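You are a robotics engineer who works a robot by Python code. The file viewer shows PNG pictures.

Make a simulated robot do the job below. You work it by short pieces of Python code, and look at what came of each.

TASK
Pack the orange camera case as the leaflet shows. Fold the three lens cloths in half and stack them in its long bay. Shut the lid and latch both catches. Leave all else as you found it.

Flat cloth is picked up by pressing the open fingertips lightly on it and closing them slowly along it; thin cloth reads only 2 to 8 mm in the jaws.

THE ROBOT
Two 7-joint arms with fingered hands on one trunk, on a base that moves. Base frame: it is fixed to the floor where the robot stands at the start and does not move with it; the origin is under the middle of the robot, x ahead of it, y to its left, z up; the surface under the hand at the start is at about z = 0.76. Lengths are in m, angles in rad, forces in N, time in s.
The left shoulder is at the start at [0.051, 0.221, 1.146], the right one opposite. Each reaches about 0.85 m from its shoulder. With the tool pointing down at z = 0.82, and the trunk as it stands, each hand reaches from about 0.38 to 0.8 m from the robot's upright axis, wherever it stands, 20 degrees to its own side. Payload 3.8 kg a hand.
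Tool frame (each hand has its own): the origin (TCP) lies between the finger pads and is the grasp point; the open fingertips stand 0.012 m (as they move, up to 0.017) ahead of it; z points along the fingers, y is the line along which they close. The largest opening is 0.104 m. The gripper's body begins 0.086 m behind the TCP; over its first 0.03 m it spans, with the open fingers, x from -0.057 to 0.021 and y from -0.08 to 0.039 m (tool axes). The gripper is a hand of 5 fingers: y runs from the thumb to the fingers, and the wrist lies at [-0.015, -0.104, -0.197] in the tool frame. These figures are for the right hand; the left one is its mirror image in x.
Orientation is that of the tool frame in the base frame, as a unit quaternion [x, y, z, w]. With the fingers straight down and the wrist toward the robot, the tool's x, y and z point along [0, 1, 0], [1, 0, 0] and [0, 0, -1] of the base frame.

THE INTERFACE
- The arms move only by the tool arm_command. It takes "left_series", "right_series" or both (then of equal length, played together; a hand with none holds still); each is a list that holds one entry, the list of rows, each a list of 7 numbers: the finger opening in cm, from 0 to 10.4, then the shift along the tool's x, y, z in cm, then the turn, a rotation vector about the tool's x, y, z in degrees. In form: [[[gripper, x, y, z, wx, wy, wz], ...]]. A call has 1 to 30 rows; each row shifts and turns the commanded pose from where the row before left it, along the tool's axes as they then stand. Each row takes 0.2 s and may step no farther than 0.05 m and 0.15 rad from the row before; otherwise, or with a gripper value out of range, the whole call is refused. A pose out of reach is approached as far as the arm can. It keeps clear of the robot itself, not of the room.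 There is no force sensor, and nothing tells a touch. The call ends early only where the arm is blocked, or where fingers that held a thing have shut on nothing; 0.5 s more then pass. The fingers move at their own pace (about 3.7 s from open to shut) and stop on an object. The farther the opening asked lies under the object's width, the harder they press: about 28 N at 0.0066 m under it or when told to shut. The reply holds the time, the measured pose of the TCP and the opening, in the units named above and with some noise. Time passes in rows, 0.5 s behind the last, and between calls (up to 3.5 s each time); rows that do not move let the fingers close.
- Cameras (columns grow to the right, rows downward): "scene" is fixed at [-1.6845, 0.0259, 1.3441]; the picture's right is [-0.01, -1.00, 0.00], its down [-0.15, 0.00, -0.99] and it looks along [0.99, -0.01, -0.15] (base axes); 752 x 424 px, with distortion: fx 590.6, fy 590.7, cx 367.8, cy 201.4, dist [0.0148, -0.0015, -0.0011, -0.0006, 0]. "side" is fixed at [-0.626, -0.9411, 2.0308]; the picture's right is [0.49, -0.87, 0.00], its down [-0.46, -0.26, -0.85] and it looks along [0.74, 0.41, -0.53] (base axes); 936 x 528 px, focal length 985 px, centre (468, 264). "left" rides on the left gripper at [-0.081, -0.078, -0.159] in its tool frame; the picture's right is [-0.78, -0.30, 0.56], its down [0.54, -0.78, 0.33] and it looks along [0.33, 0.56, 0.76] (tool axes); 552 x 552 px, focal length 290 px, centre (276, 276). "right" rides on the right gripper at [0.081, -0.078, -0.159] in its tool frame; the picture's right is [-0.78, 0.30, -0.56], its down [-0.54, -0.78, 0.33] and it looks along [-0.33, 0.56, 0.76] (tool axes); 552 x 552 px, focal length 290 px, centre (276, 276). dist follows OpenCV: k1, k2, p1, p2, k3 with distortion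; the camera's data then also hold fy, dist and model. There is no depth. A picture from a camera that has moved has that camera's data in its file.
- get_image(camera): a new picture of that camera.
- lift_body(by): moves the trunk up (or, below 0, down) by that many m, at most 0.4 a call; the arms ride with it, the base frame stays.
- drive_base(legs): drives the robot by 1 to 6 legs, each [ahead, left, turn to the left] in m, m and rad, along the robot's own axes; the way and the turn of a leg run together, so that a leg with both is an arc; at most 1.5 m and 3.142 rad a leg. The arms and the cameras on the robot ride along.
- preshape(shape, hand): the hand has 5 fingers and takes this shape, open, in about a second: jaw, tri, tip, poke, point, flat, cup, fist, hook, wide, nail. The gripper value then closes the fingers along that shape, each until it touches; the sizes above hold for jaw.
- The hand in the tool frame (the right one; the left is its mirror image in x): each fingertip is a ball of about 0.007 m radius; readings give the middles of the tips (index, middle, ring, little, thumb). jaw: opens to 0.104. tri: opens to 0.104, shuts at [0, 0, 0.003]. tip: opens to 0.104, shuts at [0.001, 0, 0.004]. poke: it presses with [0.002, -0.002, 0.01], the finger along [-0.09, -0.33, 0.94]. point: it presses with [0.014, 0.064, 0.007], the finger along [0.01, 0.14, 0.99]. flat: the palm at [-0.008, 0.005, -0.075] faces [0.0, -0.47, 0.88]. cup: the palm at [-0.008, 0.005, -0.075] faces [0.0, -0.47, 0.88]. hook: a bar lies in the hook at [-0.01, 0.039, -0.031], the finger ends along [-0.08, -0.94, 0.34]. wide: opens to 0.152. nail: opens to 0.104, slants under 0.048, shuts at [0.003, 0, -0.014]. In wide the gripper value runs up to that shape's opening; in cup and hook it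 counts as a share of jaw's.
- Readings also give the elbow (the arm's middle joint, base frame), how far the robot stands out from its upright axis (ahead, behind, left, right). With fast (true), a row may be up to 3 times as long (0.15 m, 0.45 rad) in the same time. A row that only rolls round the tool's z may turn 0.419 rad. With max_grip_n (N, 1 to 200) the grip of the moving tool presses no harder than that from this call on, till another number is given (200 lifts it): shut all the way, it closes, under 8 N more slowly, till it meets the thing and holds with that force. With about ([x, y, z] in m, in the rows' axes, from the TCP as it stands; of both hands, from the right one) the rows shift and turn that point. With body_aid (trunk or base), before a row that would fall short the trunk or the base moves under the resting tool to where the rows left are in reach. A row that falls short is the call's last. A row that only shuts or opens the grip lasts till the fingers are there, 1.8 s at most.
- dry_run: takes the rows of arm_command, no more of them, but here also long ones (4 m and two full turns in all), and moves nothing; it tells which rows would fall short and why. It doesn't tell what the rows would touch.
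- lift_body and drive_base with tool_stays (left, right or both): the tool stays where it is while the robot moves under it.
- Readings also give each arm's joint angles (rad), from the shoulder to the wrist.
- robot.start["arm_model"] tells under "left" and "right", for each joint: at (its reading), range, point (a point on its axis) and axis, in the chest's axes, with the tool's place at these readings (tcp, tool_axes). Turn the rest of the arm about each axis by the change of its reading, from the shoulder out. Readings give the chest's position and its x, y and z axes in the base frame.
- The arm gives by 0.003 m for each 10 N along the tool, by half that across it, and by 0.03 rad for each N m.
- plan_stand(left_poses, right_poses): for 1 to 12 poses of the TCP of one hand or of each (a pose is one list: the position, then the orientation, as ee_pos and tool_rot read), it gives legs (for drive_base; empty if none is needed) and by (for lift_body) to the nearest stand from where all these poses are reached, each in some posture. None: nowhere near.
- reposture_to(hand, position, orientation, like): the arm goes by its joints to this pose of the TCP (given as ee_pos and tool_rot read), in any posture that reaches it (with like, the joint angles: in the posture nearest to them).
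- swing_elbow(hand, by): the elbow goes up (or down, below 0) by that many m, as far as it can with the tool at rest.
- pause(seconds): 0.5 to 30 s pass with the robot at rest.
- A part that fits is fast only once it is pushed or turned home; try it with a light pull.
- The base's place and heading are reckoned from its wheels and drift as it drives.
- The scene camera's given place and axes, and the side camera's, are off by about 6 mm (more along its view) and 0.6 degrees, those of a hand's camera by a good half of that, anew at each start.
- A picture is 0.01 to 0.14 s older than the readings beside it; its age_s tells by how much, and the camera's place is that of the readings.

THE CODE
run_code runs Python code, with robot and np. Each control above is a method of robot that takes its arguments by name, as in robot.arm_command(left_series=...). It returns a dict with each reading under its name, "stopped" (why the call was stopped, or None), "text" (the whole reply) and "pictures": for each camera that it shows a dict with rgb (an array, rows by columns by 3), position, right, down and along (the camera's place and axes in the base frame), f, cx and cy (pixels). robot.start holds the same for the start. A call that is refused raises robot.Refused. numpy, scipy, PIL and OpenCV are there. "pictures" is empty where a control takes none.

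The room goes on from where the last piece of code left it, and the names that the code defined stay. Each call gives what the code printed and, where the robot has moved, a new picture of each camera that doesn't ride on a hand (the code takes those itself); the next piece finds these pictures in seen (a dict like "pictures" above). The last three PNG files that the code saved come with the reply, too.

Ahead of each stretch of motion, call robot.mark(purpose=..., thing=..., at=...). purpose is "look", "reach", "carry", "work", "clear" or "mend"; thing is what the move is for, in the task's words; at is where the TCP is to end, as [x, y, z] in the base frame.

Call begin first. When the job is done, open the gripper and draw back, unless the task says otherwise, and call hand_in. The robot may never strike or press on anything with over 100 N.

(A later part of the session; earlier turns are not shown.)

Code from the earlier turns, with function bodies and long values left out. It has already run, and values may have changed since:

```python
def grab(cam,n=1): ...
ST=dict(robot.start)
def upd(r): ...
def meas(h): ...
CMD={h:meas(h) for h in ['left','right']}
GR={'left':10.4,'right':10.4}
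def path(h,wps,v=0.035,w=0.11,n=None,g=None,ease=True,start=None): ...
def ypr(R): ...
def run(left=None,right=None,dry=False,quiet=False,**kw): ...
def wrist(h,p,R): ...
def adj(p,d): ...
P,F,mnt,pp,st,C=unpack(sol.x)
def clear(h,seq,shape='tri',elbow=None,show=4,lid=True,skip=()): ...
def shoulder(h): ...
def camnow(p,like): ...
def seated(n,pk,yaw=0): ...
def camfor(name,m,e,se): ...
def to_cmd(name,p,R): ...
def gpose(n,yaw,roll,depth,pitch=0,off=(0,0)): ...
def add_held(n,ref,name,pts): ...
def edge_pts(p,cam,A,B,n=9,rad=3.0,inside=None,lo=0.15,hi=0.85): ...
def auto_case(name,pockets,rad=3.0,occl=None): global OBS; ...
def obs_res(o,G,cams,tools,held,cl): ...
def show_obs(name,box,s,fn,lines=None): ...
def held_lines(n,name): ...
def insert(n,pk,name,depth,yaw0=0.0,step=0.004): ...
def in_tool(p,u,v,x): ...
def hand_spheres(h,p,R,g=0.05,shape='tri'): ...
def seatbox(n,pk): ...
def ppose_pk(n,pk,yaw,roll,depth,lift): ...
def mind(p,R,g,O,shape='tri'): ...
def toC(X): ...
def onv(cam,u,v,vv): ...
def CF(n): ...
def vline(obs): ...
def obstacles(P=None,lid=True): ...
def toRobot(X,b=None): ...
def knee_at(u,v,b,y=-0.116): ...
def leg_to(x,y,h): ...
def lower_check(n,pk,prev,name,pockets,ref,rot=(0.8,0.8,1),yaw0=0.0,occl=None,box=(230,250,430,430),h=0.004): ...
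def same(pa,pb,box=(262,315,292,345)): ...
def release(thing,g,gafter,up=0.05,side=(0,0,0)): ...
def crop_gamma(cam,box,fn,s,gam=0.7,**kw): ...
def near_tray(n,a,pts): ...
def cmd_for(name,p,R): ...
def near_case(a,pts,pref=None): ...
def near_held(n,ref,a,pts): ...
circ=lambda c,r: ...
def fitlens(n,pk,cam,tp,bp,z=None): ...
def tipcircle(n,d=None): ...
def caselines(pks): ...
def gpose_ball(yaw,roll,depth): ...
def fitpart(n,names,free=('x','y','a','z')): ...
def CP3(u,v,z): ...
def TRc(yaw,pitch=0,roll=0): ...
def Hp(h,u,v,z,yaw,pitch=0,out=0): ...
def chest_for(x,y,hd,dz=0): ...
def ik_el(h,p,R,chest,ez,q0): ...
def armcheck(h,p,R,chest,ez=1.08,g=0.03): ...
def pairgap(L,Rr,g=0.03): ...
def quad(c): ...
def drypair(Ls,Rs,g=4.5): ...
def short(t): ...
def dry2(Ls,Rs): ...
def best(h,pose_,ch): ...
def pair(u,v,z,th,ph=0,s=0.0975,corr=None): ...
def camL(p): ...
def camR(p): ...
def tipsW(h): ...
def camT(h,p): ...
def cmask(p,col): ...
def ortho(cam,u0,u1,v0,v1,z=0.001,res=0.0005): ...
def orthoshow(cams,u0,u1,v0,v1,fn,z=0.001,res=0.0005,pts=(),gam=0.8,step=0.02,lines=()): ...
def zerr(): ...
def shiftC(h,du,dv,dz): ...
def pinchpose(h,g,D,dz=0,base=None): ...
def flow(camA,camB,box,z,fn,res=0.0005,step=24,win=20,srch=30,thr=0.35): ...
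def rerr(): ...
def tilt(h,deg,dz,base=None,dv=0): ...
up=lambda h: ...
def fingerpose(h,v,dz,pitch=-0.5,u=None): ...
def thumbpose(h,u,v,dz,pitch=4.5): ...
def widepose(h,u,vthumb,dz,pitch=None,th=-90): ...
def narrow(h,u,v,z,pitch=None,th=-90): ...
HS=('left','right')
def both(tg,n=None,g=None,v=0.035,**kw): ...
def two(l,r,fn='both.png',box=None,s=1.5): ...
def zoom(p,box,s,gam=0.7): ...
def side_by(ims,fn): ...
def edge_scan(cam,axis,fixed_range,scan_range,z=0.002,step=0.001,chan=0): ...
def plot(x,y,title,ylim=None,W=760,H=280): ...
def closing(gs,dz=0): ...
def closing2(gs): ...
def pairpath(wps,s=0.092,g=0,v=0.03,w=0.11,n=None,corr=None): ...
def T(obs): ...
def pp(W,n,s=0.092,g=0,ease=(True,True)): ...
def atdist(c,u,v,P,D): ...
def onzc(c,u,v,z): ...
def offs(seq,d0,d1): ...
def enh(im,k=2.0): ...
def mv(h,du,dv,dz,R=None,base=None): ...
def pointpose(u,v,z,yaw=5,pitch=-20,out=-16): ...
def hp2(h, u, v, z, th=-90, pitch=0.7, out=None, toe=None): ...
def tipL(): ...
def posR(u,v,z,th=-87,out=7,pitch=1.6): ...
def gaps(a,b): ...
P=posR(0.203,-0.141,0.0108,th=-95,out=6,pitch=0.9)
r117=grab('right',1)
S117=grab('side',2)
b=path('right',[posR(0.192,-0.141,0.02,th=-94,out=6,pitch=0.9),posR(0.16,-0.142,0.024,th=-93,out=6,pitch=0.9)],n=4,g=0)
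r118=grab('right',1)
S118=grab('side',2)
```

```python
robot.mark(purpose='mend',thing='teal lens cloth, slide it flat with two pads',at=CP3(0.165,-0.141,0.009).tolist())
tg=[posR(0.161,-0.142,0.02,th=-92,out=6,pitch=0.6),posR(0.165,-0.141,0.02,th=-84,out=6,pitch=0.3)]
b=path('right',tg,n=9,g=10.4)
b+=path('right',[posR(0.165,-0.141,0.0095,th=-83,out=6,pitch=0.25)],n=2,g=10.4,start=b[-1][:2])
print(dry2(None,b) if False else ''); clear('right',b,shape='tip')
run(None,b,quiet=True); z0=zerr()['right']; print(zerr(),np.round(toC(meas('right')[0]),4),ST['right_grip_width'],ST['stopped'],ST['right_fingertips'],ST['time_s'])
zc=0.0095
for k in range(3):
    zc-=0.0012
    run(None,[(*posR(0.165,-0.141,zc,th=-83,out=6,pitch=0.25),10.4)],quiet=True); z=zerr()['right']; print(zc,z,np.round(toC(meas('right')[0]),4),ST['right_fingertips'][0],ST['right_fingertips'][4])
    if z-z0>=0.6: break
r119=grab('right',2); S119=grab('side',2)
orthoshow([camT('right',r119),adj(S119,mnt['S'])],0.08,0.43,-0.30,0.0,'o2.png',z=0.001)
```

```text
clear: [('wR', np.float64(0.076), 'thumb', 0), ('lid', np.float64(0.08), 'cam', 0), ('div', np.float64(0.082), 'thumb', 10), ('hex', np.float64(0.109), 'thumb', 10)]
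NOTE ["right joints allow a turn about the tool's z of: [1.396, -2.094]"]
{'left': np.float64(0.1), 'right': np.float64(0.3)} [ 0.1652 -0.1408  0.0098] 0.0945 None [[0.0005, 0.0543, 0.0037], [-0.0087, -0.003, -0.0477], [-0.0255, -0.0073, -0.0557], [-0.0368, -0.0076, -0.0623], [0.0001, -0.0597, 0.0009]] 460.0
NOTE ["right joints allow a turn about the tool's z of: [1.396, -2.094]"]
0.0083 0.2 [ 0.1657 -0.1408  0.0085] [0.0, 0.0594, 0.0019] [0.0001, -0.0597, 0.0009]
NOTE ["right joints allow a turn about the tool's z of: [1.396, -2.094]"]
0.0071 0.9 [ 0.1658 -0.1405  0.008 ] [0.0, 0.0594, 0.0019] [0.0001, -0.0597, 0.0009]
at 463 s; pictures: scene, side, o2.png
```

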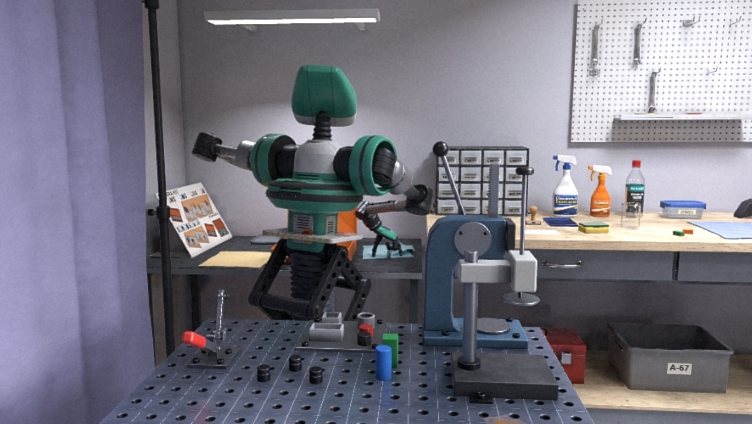

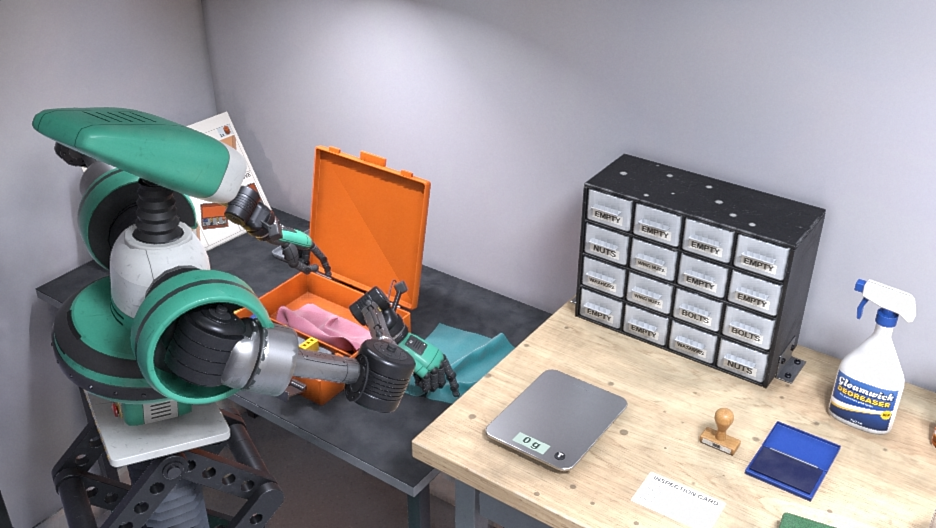

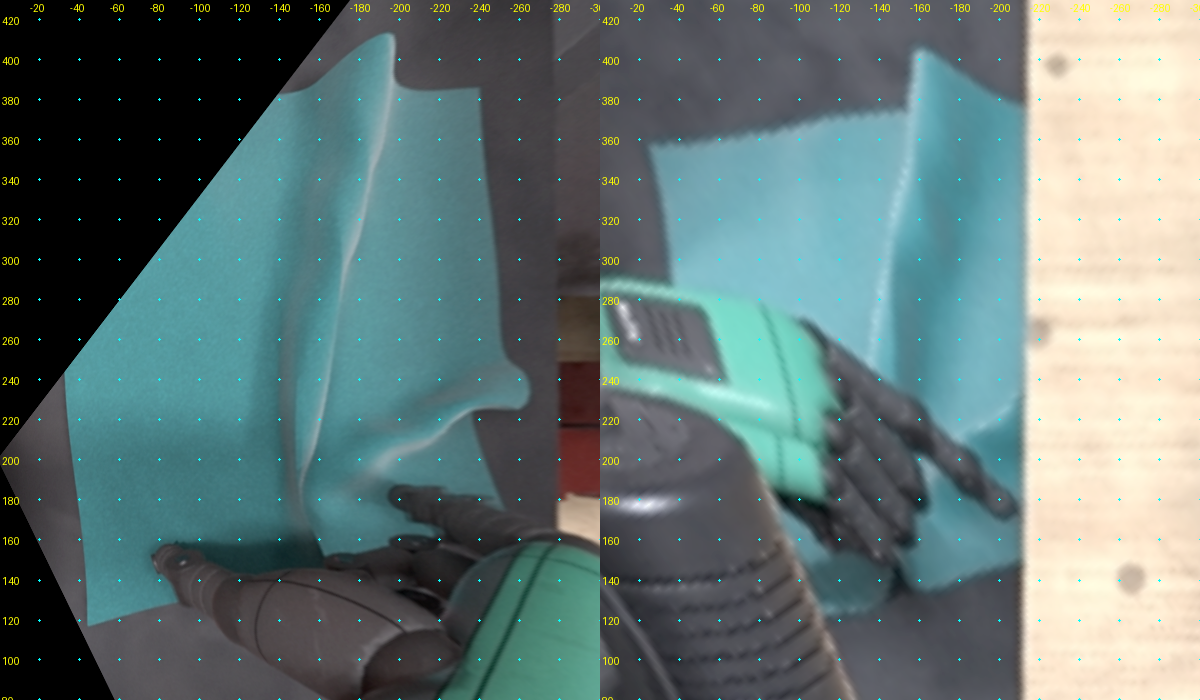

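```python
robot.mark(purpose='work',thing='slide the teal lens cloth toward me, within reach of both hands',at=CP3(-0.012,-0.146,0.008).tolist())
b=[(*posR(0.164,-0.141,0.0066,th=-84,out=6,pitch=0.2),10.4)]
b+=path('right',[posR(0.115,-0.142,0.0066,th=-97,out=6,pitch=0.2)],n=5,g=10.4,start=b[0][:2])
run(None,b,quiet=True); print(zerr(),np.round(toC(meas('right')[0]),4),ST['right_grip_width'],ST['stopped'],ST['right_fingertips'][0],ST['right_fingertips'][4])
r120=grab('right',2); S120=grab('side',2)
orthoshow([camT('right',r120),adj(S120,mnt['S'])],0.04,0.39,-0.30,0.0,'o2.png',z=0.001)
```

```text
NOTE ["right joints allow a turn about the tool's z of: [0.698, -2.443]"]
{'left': np.float64(-0.1), 'right': np.float64(3.8)} [ 0.1188 -0.1414  0.0104] 0.0904 None [-0.0004, 0.0476, 0.0049] [0.0004, -0.0591, 0.0012]
at 467 s; pictures: scene, side, o2.png
```

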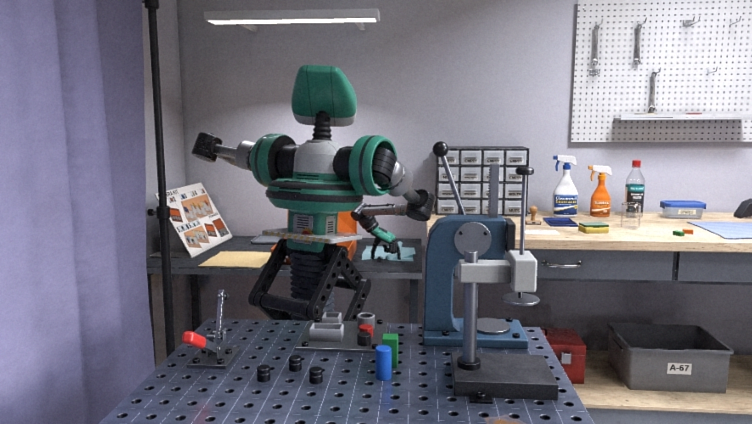

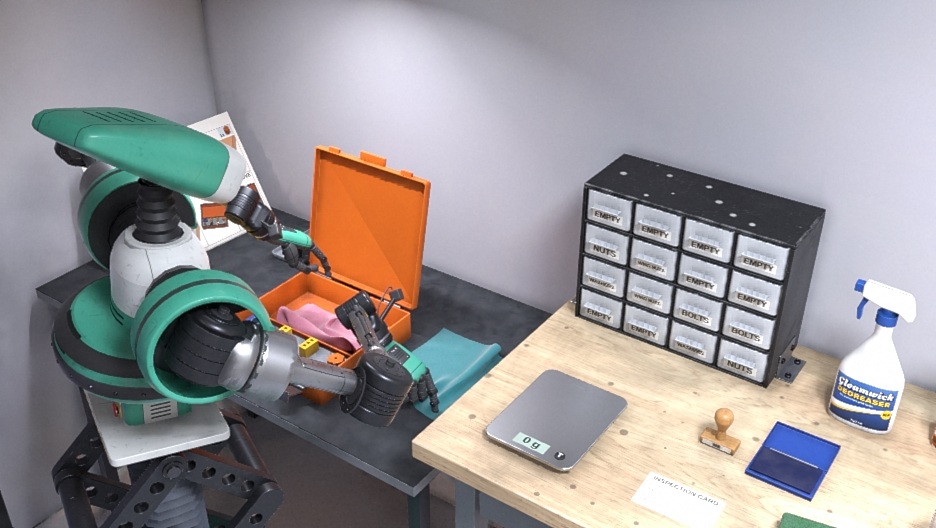

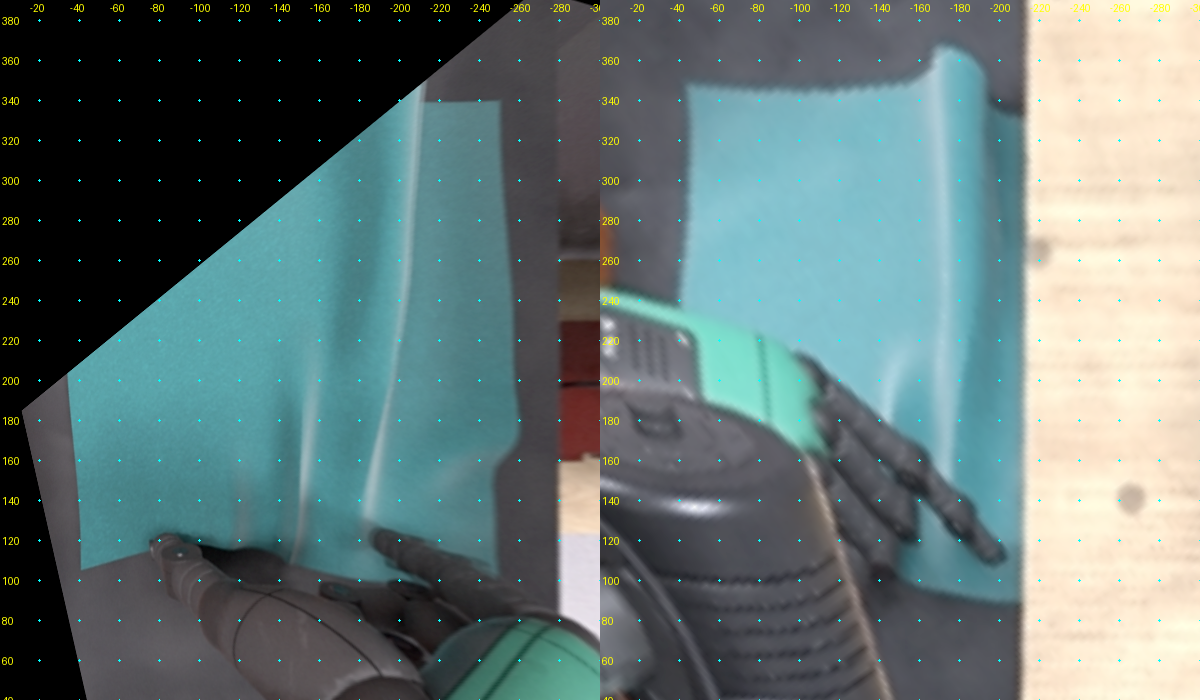

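```python
TH=np.array([0.0001,-0.0597,0.0009])
def thumbR(u,v,z,th=-95,pitch=4.0,out=6):
    _,R=posR(u,v,z,th=th,out=out,pitch=pitch); return CP3(u,v,z)-R@TH,R
p,R=meas('right'); print(np.round(toC(p+R@TH),4))
robot.mark(purpose='mend',thing='teal lens cloth, slide it flat',at=thumbR(0.09,-0.083,0.006)[0].tolist())
b=path('right',[thumbR(0.12,-0.083,0.019,th=-97,pitch=2),thumbR(0.136,-0.083,0.02,pitch=3.5),thumbR(0.138,-0.083,0.0058)],n=6,g=10.4)
run(None,b,quiet=True); p,R=meas('right'); print(zerr(),np.round(toC(p+R@TH),4),ST['right_grip_width'],ST['stopped'],ST['right_fingertips'][0],ST['right_fingertips'][4])
```

```text
[ 0.1173 -0.0817  0.009 ]
NOTE ["right joints allow a turn about the tool's z of: [0.873, -2.443]"]
{'left': np.float64(0.3), 'right': np.float64(1.9)} [ 0.1387 -0.0833  0.0079] 0.102 None [-0.0001, 0.0572, 0.0031] [0.0003, -0.0591, 0.0019]
at 469 s; pictures: scene, side
```

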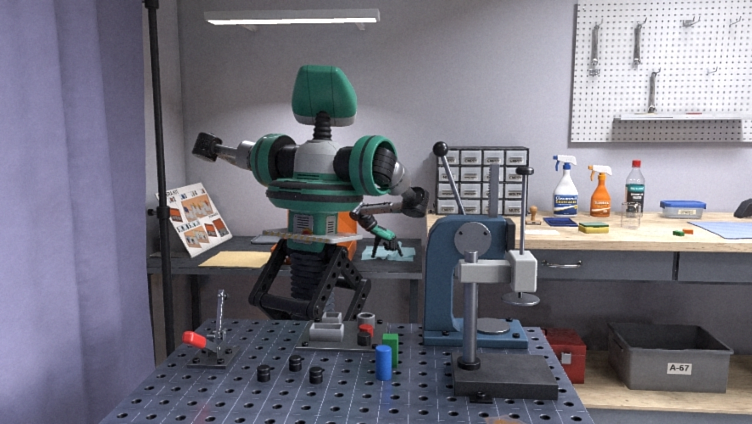

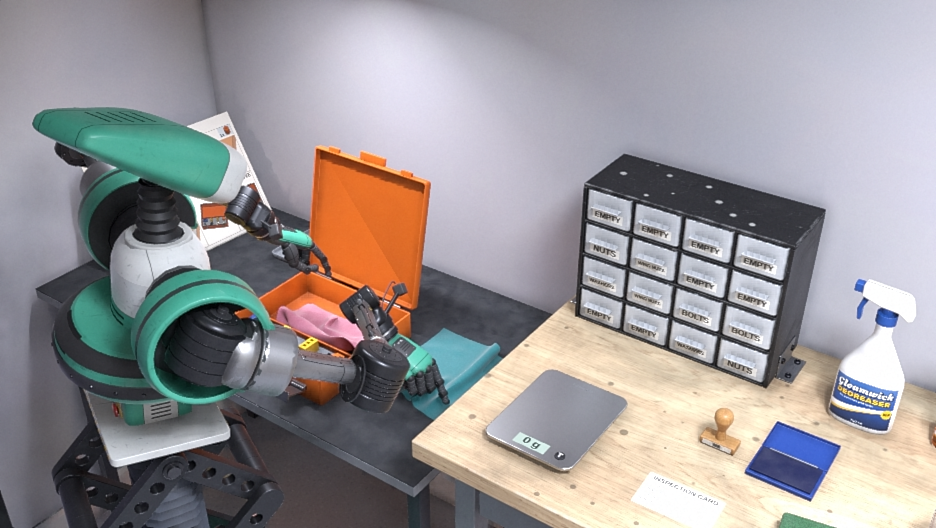

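```python
b=path('right',[thumbR(0.098,-0.078,0.0064)],n=4,g=10.4)
run(None,b,quiet=True); p,R=meas('right'); print(zerr(),np.round(toC(p+R@TH),4),ST['right_grip_width'],ST['stopped'],ST['right_fingertips'][0],ST['right_fingertips'][4])
r121=grab('right',2); S121=grab('side',2)
orthoshow([camT('right',r121),adj(S121,mnt['S'])],0.02,0.37,-0.30,0.0,'o2.png',z=0.001)
```

```text
NOTE ["right joints allow a turn about the tool's z of: [0.698, -2.443]"]
{'left': np.float64(0.3), 'right': np.float64(0.9)} [ 0.0988 -0.078   0.0077] 0.102 None [-0.0001, 0.0572, 0.0031] [0.0, -0.0608, 0.0013]
at 470 s; pictures: scene, side, o2.png
```

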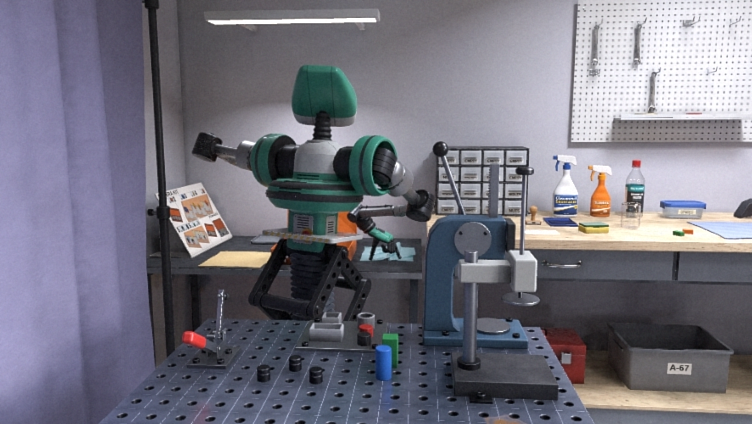

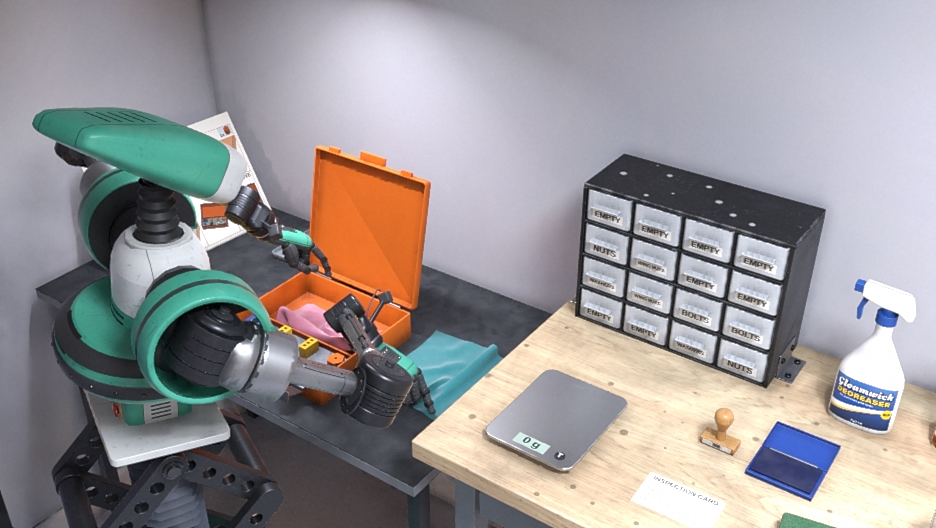

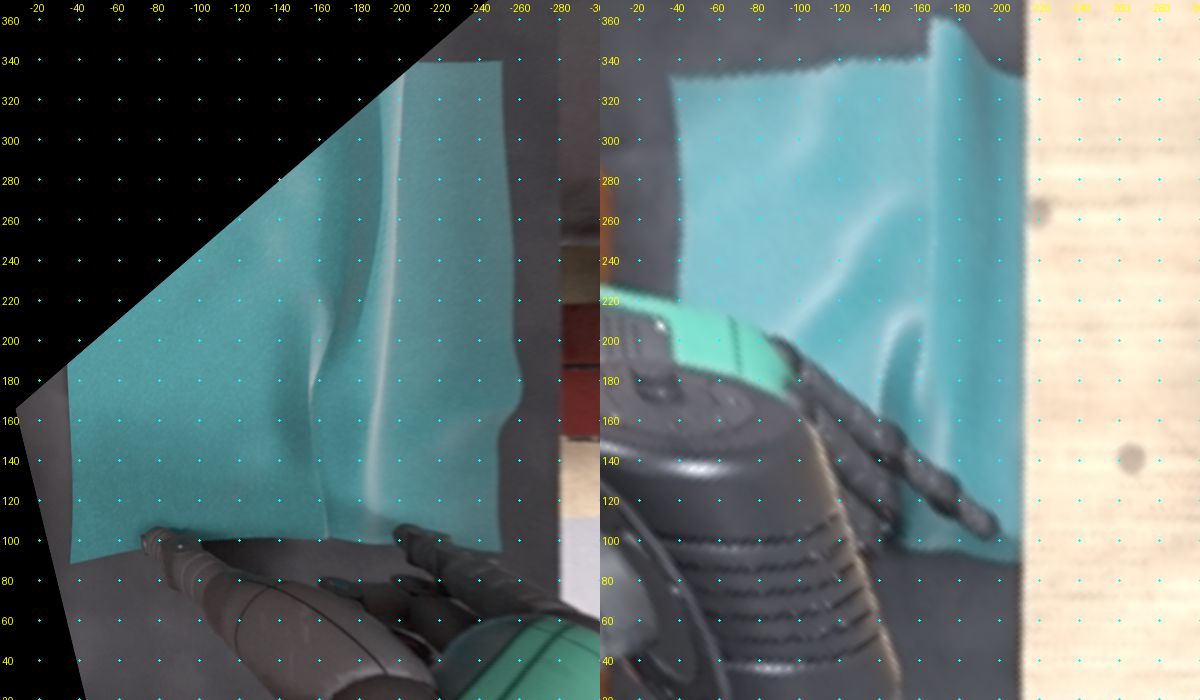

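```python
for u in (0.20,0.22,0.235):
  for th,out in ((-90,7),(-82,5)):
    for v in (-0.15,-0.19):
        p,R=hp2('left',u,v,0.011,th=th,pitch=2,out=out); print(u,v,th,round(float(np.linalg.norm(wrist('left',p,R)-shoulder('left'))),3),end=' '); clear('left',[(p,R,6.5)],elbow=np.array([0.66,0.27,1.02]),show=2)
side_by([zoom(r121,(0,60,400,552),2.0,0.8),zoom(S121,(370,320,510,430),6,0.8)],'z.png')
```

```text
0.2 -0.15 -90 0.554 clear: [('lid', np.float64(0.021), 'wrist', 0), ('wR', np.float64(0.081), 'thumb', 0)]
0.2 -0.19 -90 0.576 clear: [('lid', np.float64(0.048), 'wrist', 0), ('bench', np.float64(0.078), 'finger', 0)]
0.2 -0.15 -82 0.534 clear: [('lid', np.float64(0.038), 'wrist', 0), ('wR', np.float64(0.08), 'thumb', 0)]
0.2 -0.19 -82 0.557 clear: [('lid', np.float64(0.059), 'wrist', 0), ('bench', np.float64(0.078), 'finger', 0)]
0.22 -0.15 -90 0.569 clear: [('lid', np.float64(0.005), 'wrist', 0), ('wR', np.float64(0.081), 'thumb', 0)]
0.22 -0.19 -90 0.59 clear: [('lid', np.float64(0.036), 'wrist', 0), ('bench', np.float64(0.077), 'finger', 0)]
0.22 -0.15 -82 0.548 clear: [('lid', np.float64(0.02), 'wrist', 0), ('wR', np.float64(0.08), 'thumb', 0)]
0.22 -0.19 -82 0.571 clear: [('lid', np.float64(0.045), 'wrist', 0), ('bench', np.float64(0.078), 'finger', 0)]
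0.235 -0.15 -90 0.58 clear: [('lid', np.float64(-0.005), 'wrist', 0), ('wR', np.float64(0.081), 'thumb', 0)]
0.235 -0.19 -90 0.601 clear: [('lid', np.float64(0.03), 'wrist', 0), ('bench', np.float64(0.077), 'finger', 0)]
0.235 -0.15 -82 0.56 clear: [('lid', np.float64(0.007), 'wrist', 0), ('wR', np.float64(0.08), 'thumb', 0)]
0.235 -0.19 -82 0.581 clear: [('lid', np.float64(0.035), 'wrist', 0), ('bench', np.float64(0.078), 'finger', 0)]
at 470 s; pictures: z.png
```

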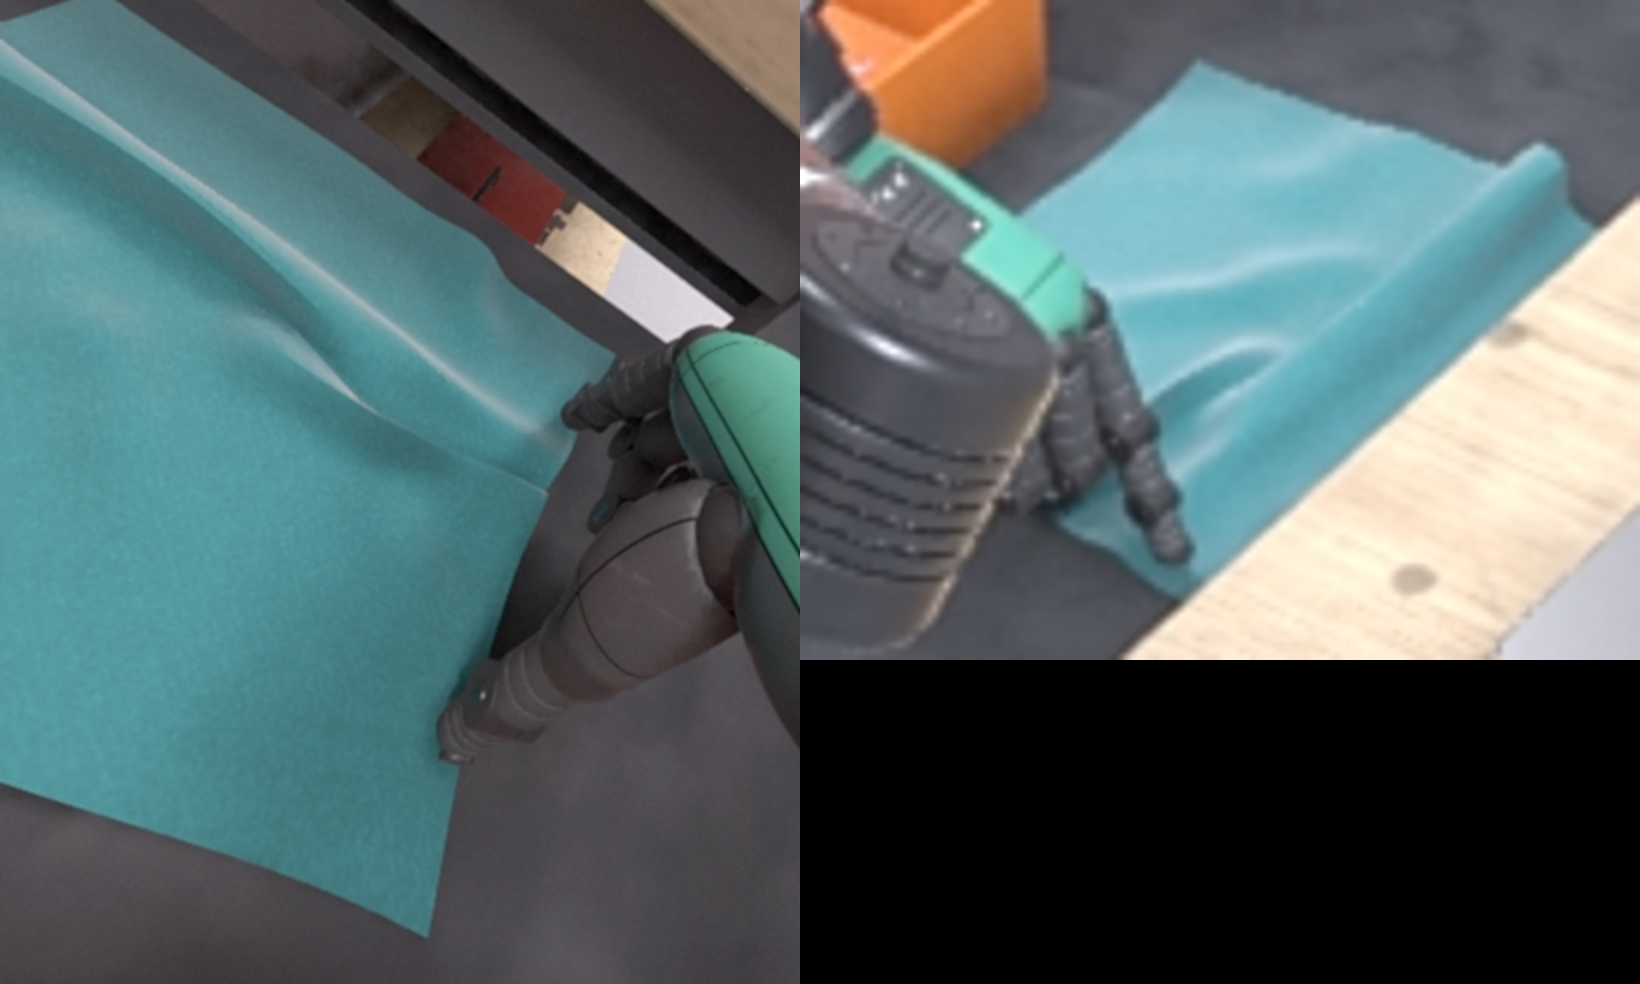

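```python
robot.mark(purpose='reach',thing='teal lens cloth, near end of its centre line',at=CP3(0.124,-0.15,0.011).tolist())
tg=[posR(0.103,-0.139,0.028,th=-95,out=6,pitch=2.5),posR(0.118,-0.147,0.034,th=-94,out=6,pitch=1.2),posR(0.124,-0.15,0.03,th=-93,out=6,pitch=0.9)]
b=path('right',tg,n=9,g=4.2)
b+=path('right',[posR(0.124,-0.15,0.0113,th=-93,out=6,pitch=0.9)],n=3,g=4.2,start=b[-1][:2])
run(None,b,quiet=True); print(zerr(),np.round(toC(meas('right')[0]),4),ST['right_grip_width'],ST['stopped'],ST['right_fingertips'][0],ST['right_fingertips'][4])
r122=grab('right',2); S122=grab('side',2)
side_by([zoom(r122,(120,150,400,450),3.5,0.8),zoom(S122,(370,320,510,440),5,0.8)],'z.png')
```

```text
NOTE ["right joints allow a turn about the tool's z of: [0.873, -6.283]"]
{'left': np.float64(-0.0), 'right': np.float64(0.7)} [ 0.124 -0.15   0.012] 0.0398 None [-0.0001, 0.028, 0.0041] [-0.0006, -0.0279, 0.0034]
at 473 s; pictures: scene, side, z.png
```

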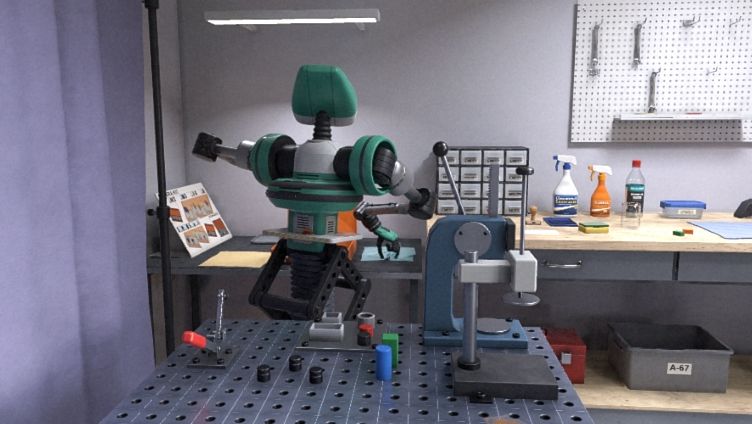

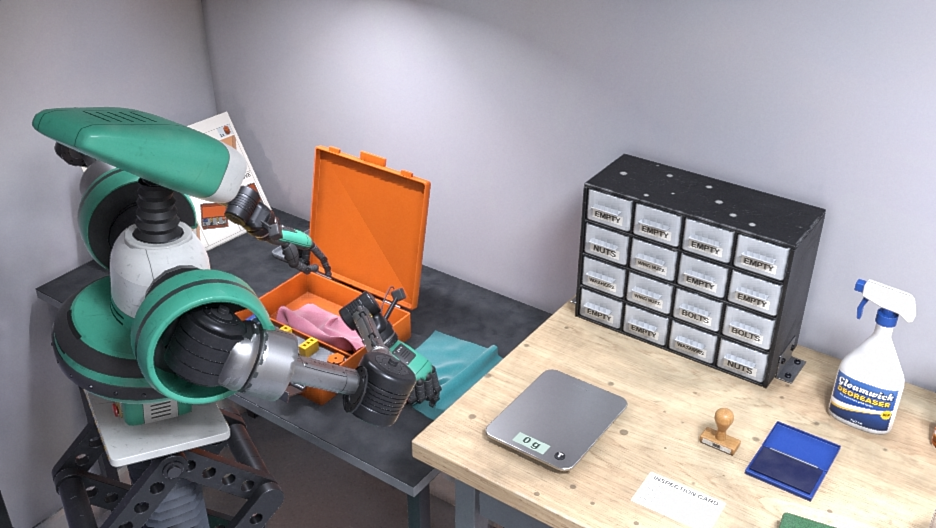

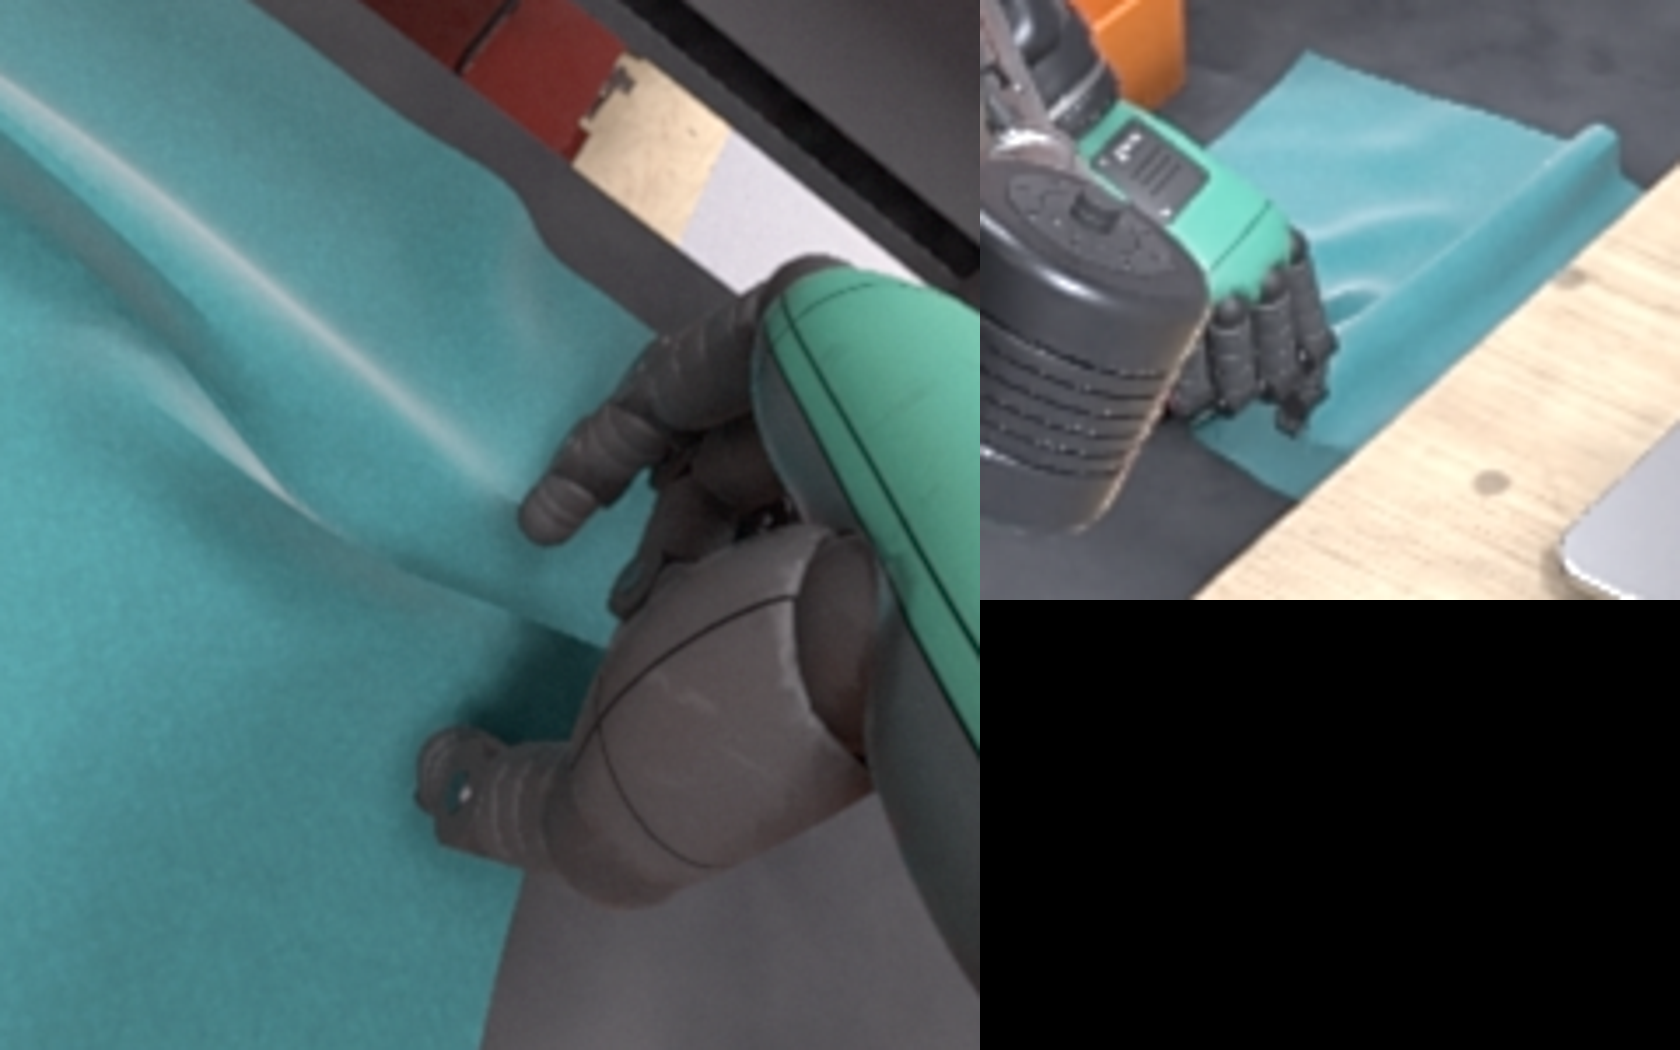

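```python
robot.mark(purpose='work',thing='pinch the teal lens cloth at its centre line',at=CP3(0.124,-0.149,0.011).tolist())
P=posR(0.124,-0.149,0.0106,th=-93,out=6,pitch=0.9)
run(None,[(*P,3.4),(*P,2.6),(*P,1.8),(*P,1.0),(*P,0)],quiet=True); print(zerr(),ST['right_grip_width'],ST['stopped'],ST['right_fingertips'][0],ST['right_fingertips'][4],ST['time_s'])
r123=grab('right',1); S123=grab('side',2)
side_by([zoom(r123,(120,150,400,450),3.5,0.8),zoom(S123,(370,320,510,440),5,0.8)],'z.png')
```

```text
NOTE ["right joints allow a turn about the tool's z of: [0.873, -2.443]"]
{'left': np.float64(-0.0), 'right': np.float64(0.3)} 0.0095 None [0.002, 0.0062, 0.0028] [0.0007, -0.0074, 0.0012] 474.6
at 475 s; pictures: scene, side, z.png
```

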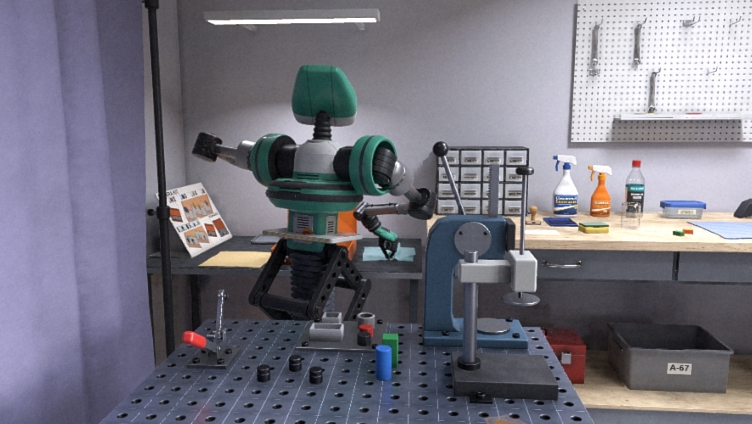

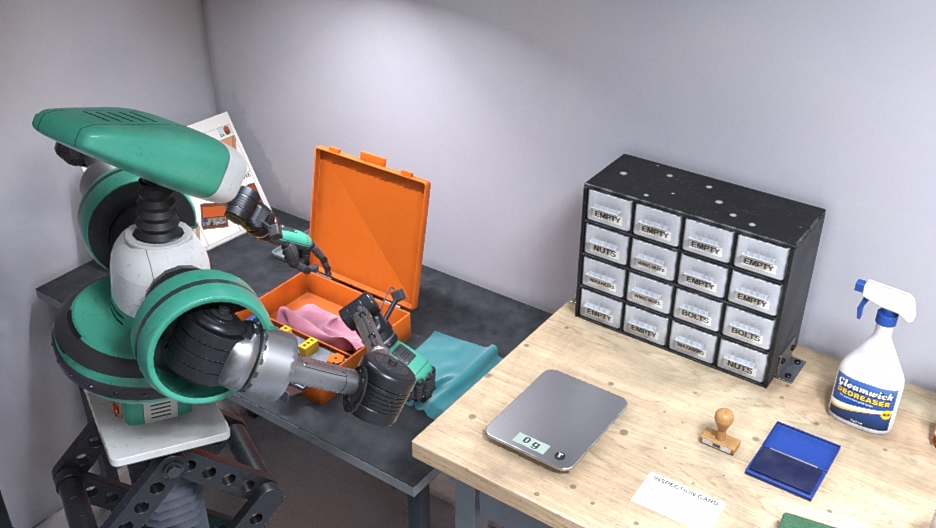

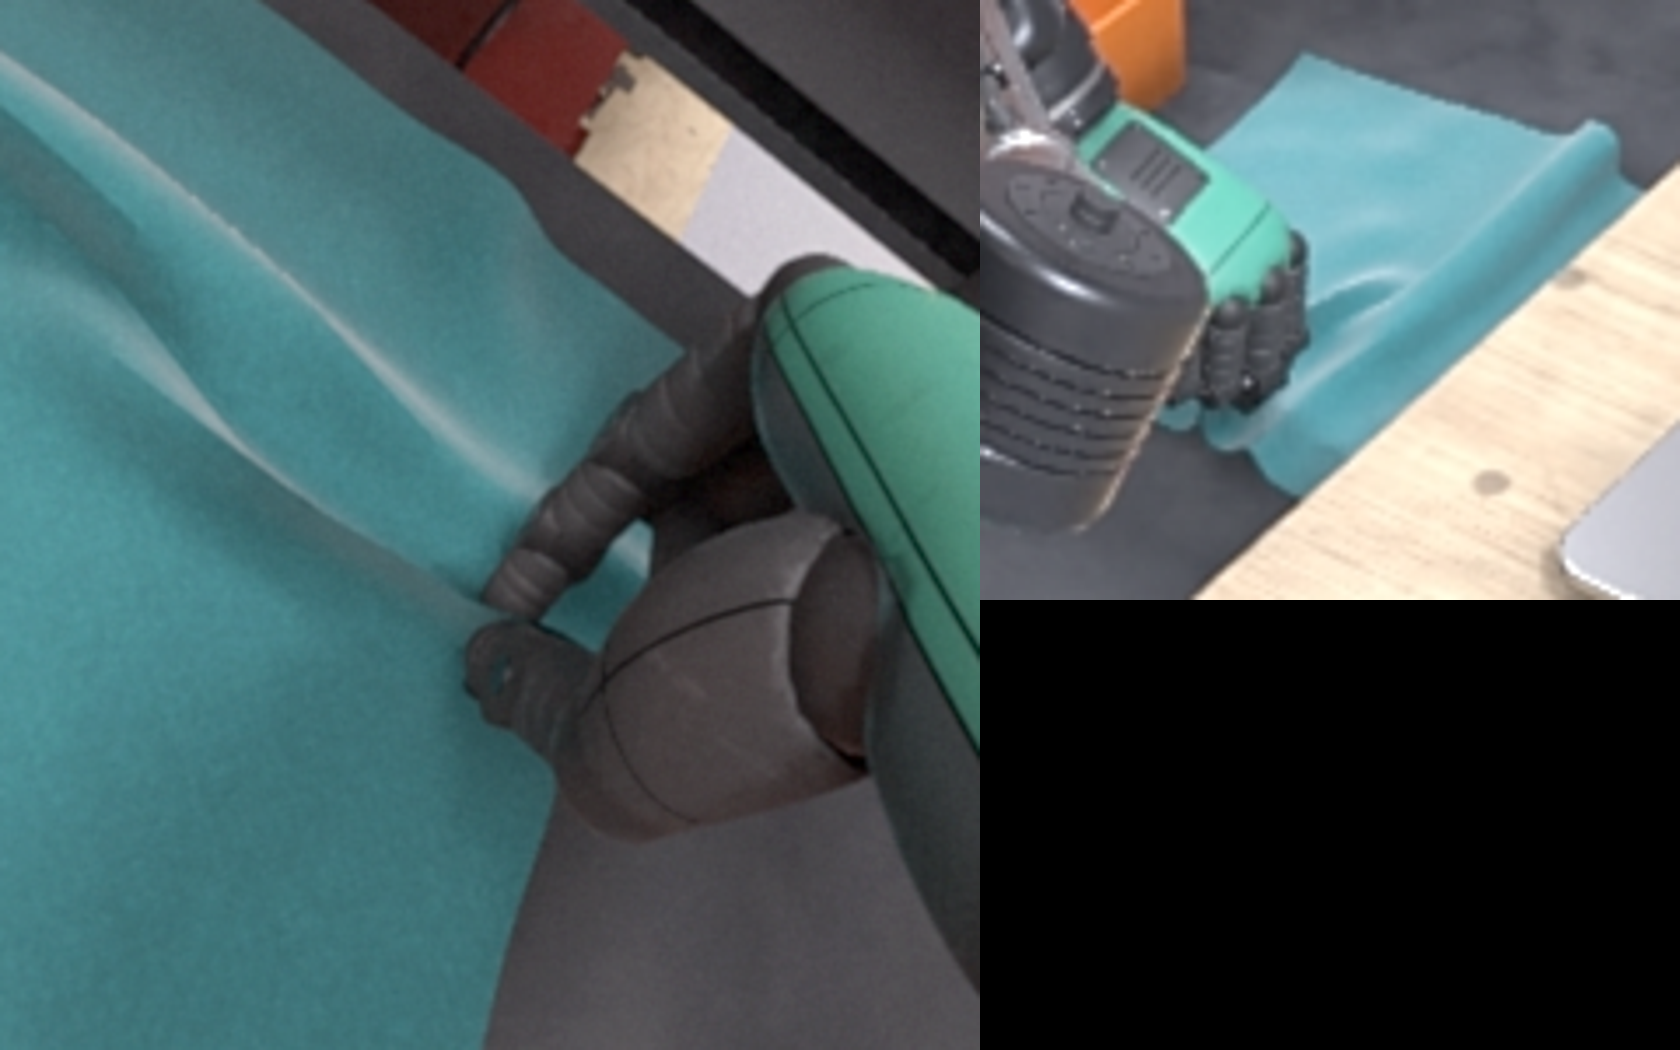

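```python
robot.mark(purpose='work',thing='slide the teal lens cloth toward me; left hand to its far end',at=CP3(0.012,-0.172,0.016).tolist())
r=robot.preshape(shape='tip',hand='left'); upd(r); GR['left']=10.4
print(ST['right_grip_width'],np.round(toC(CMD['left'][0]),3),np.round(ypr(CMD['left'][1]),1))
def posL(u,v,z,th=-84,out=5,pitch=1.7): return hp2('left',u,v,z,th=th,pitch=pitch,out=out)
b=path('right',[posR(0.11,-0.152,0.016,th=-93,out=6,pitch=0.9),posR(0.008,-0.172,0.017,th=-91,out=5.5,pitch=0.9)],n=9,g=0)
a=path('left',[posL(0.185,0.12,0.155,th=-32,pitch=0),posL(0.195,0.02,0.145,th=-55),posL(0.2,-0.08,0.105,th=-74),posL(0.2,-0.145,0.055)],n=16,g=8.0)
b=b+[b[-1]]*(len(a)-len(b))
print(dry2(a,b)); print(gaps(a,b)); clear('left',a,shape='tip'); clear('right',b,shape='tip')
print([round(float(np.linalg.norm(wrist('left',p,R)-shoulder('left'))),3) for p,R,g in a])
```

```text
0.0075 [0.18  0.212 0.128] [-23.9  -3.   -3. ]
every row is in reach
[0.141, 0.137, 0.135, 0.132, 0.129, 0.123, 0.12, 0.118, 0.112, 0.102, 0.089, 0.07, 0.052, 0.034, 0.022, 0.018]
clear: [('lid', np.float64(0.042), 'wrist', 15), ('wR', np.float64(0.044), 'thumb', 11), ('bat1', np.float64(0.081), 'thumb', 0), ('wB', np.float64(0.082), 'finger', 0)]
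clear: [('wR', np.float64(0.089), 'palm', 0), ('bench', np.float64(0.096), 'knuckle', 8), ('wF', np.float64(0.1), 'palm', 4), ('div', np.float64(0.108), 'palm', 0)]
[0.276, 0.278, 0.284, 0.292, 0.304, 0.318, 0.333, 0.35, 0.369, 0.391, 0.416, 0.442, 0.466, 0.49, 0.509, 0.518]
at 476 s; pictures: scene, side
```

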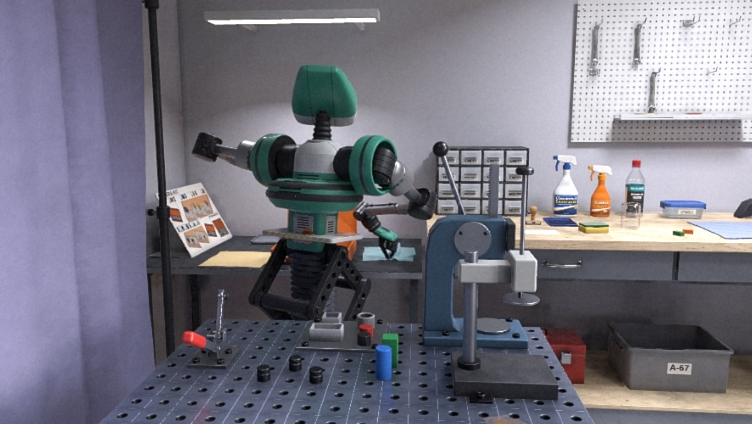

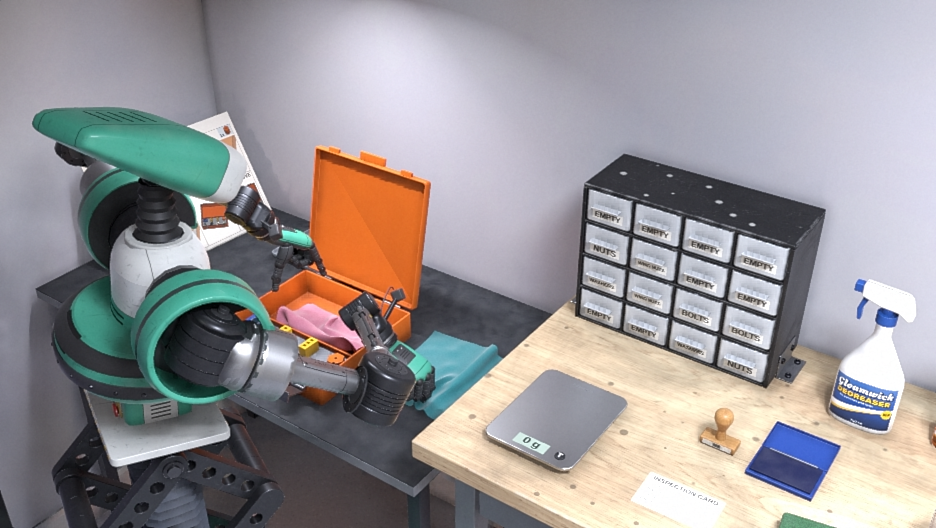

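```python
def posL(u,v,z,th=-87,out=6.5,pitch=1.7): return hp2('left',u,v,z,th=th,pitch=pitch,out=out)
b=path('right',[posR(0.11,-0.152,0.016,th=-93,out=6,pitch=0.9),posR(0.002,-0.172,0.017,th=-91,out=5.5,pitch=0.9)],n=10,g=0)
a=path('left',[posL(0.185,0.12,0.155,th=-32,pitch=0,out=5),posL(0.192,0.02,0.145,th=-56),posL(0.195,-0.08,0.105,th=-76),posL(0.195,-0.148,0.055)],n=16,g=8.0)
b=b+[b[-1]]*(len(a)-len(b))
print(dry2(a,b)); print(gaps(a,b)[-4:]); clear('left',a,shape='tip')
run(a,b,quiet=True); print(zerr(),[ST[h+'_grip_width'] for h in HS],ST['stopped'],ST['left_fingertips'][0],ST['left_fingertips'][4])
l124=grab('left',2); r124=grab('right',2); two(l124,r124)
orthoshow([camT('left',l124),camT('right',r124)],-0.06,0.27,-0.30,-0.02,'o.png')
```

```text
every row is in reach
[0.059, 0.042, 0.032, 0.028]
clear: [('lid', np.float64(0.038), 'wrist', 15), ('wR', np.float64(0.044), 'thumb', 11), ('bat1', np.float64(0.081), 'thumb', 0), ('wB', np.float64(0.082), 'finger', 0)]
NOTE ["left joints allow a turn about the tool's z of: [0.873, -2.967]", "right joints allow a turn about the tool's z of: [0.524, -2.269]"]
{'left': np.float64(0.3), 'right': np.float64(-0.4)} [0.083, 0.0044] None [-0.0002, 0.0468, 0.0047] [0.0002, -0.0479, 0.0048]
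at 480 s; pictures: scene, side, both.png, o.png
```

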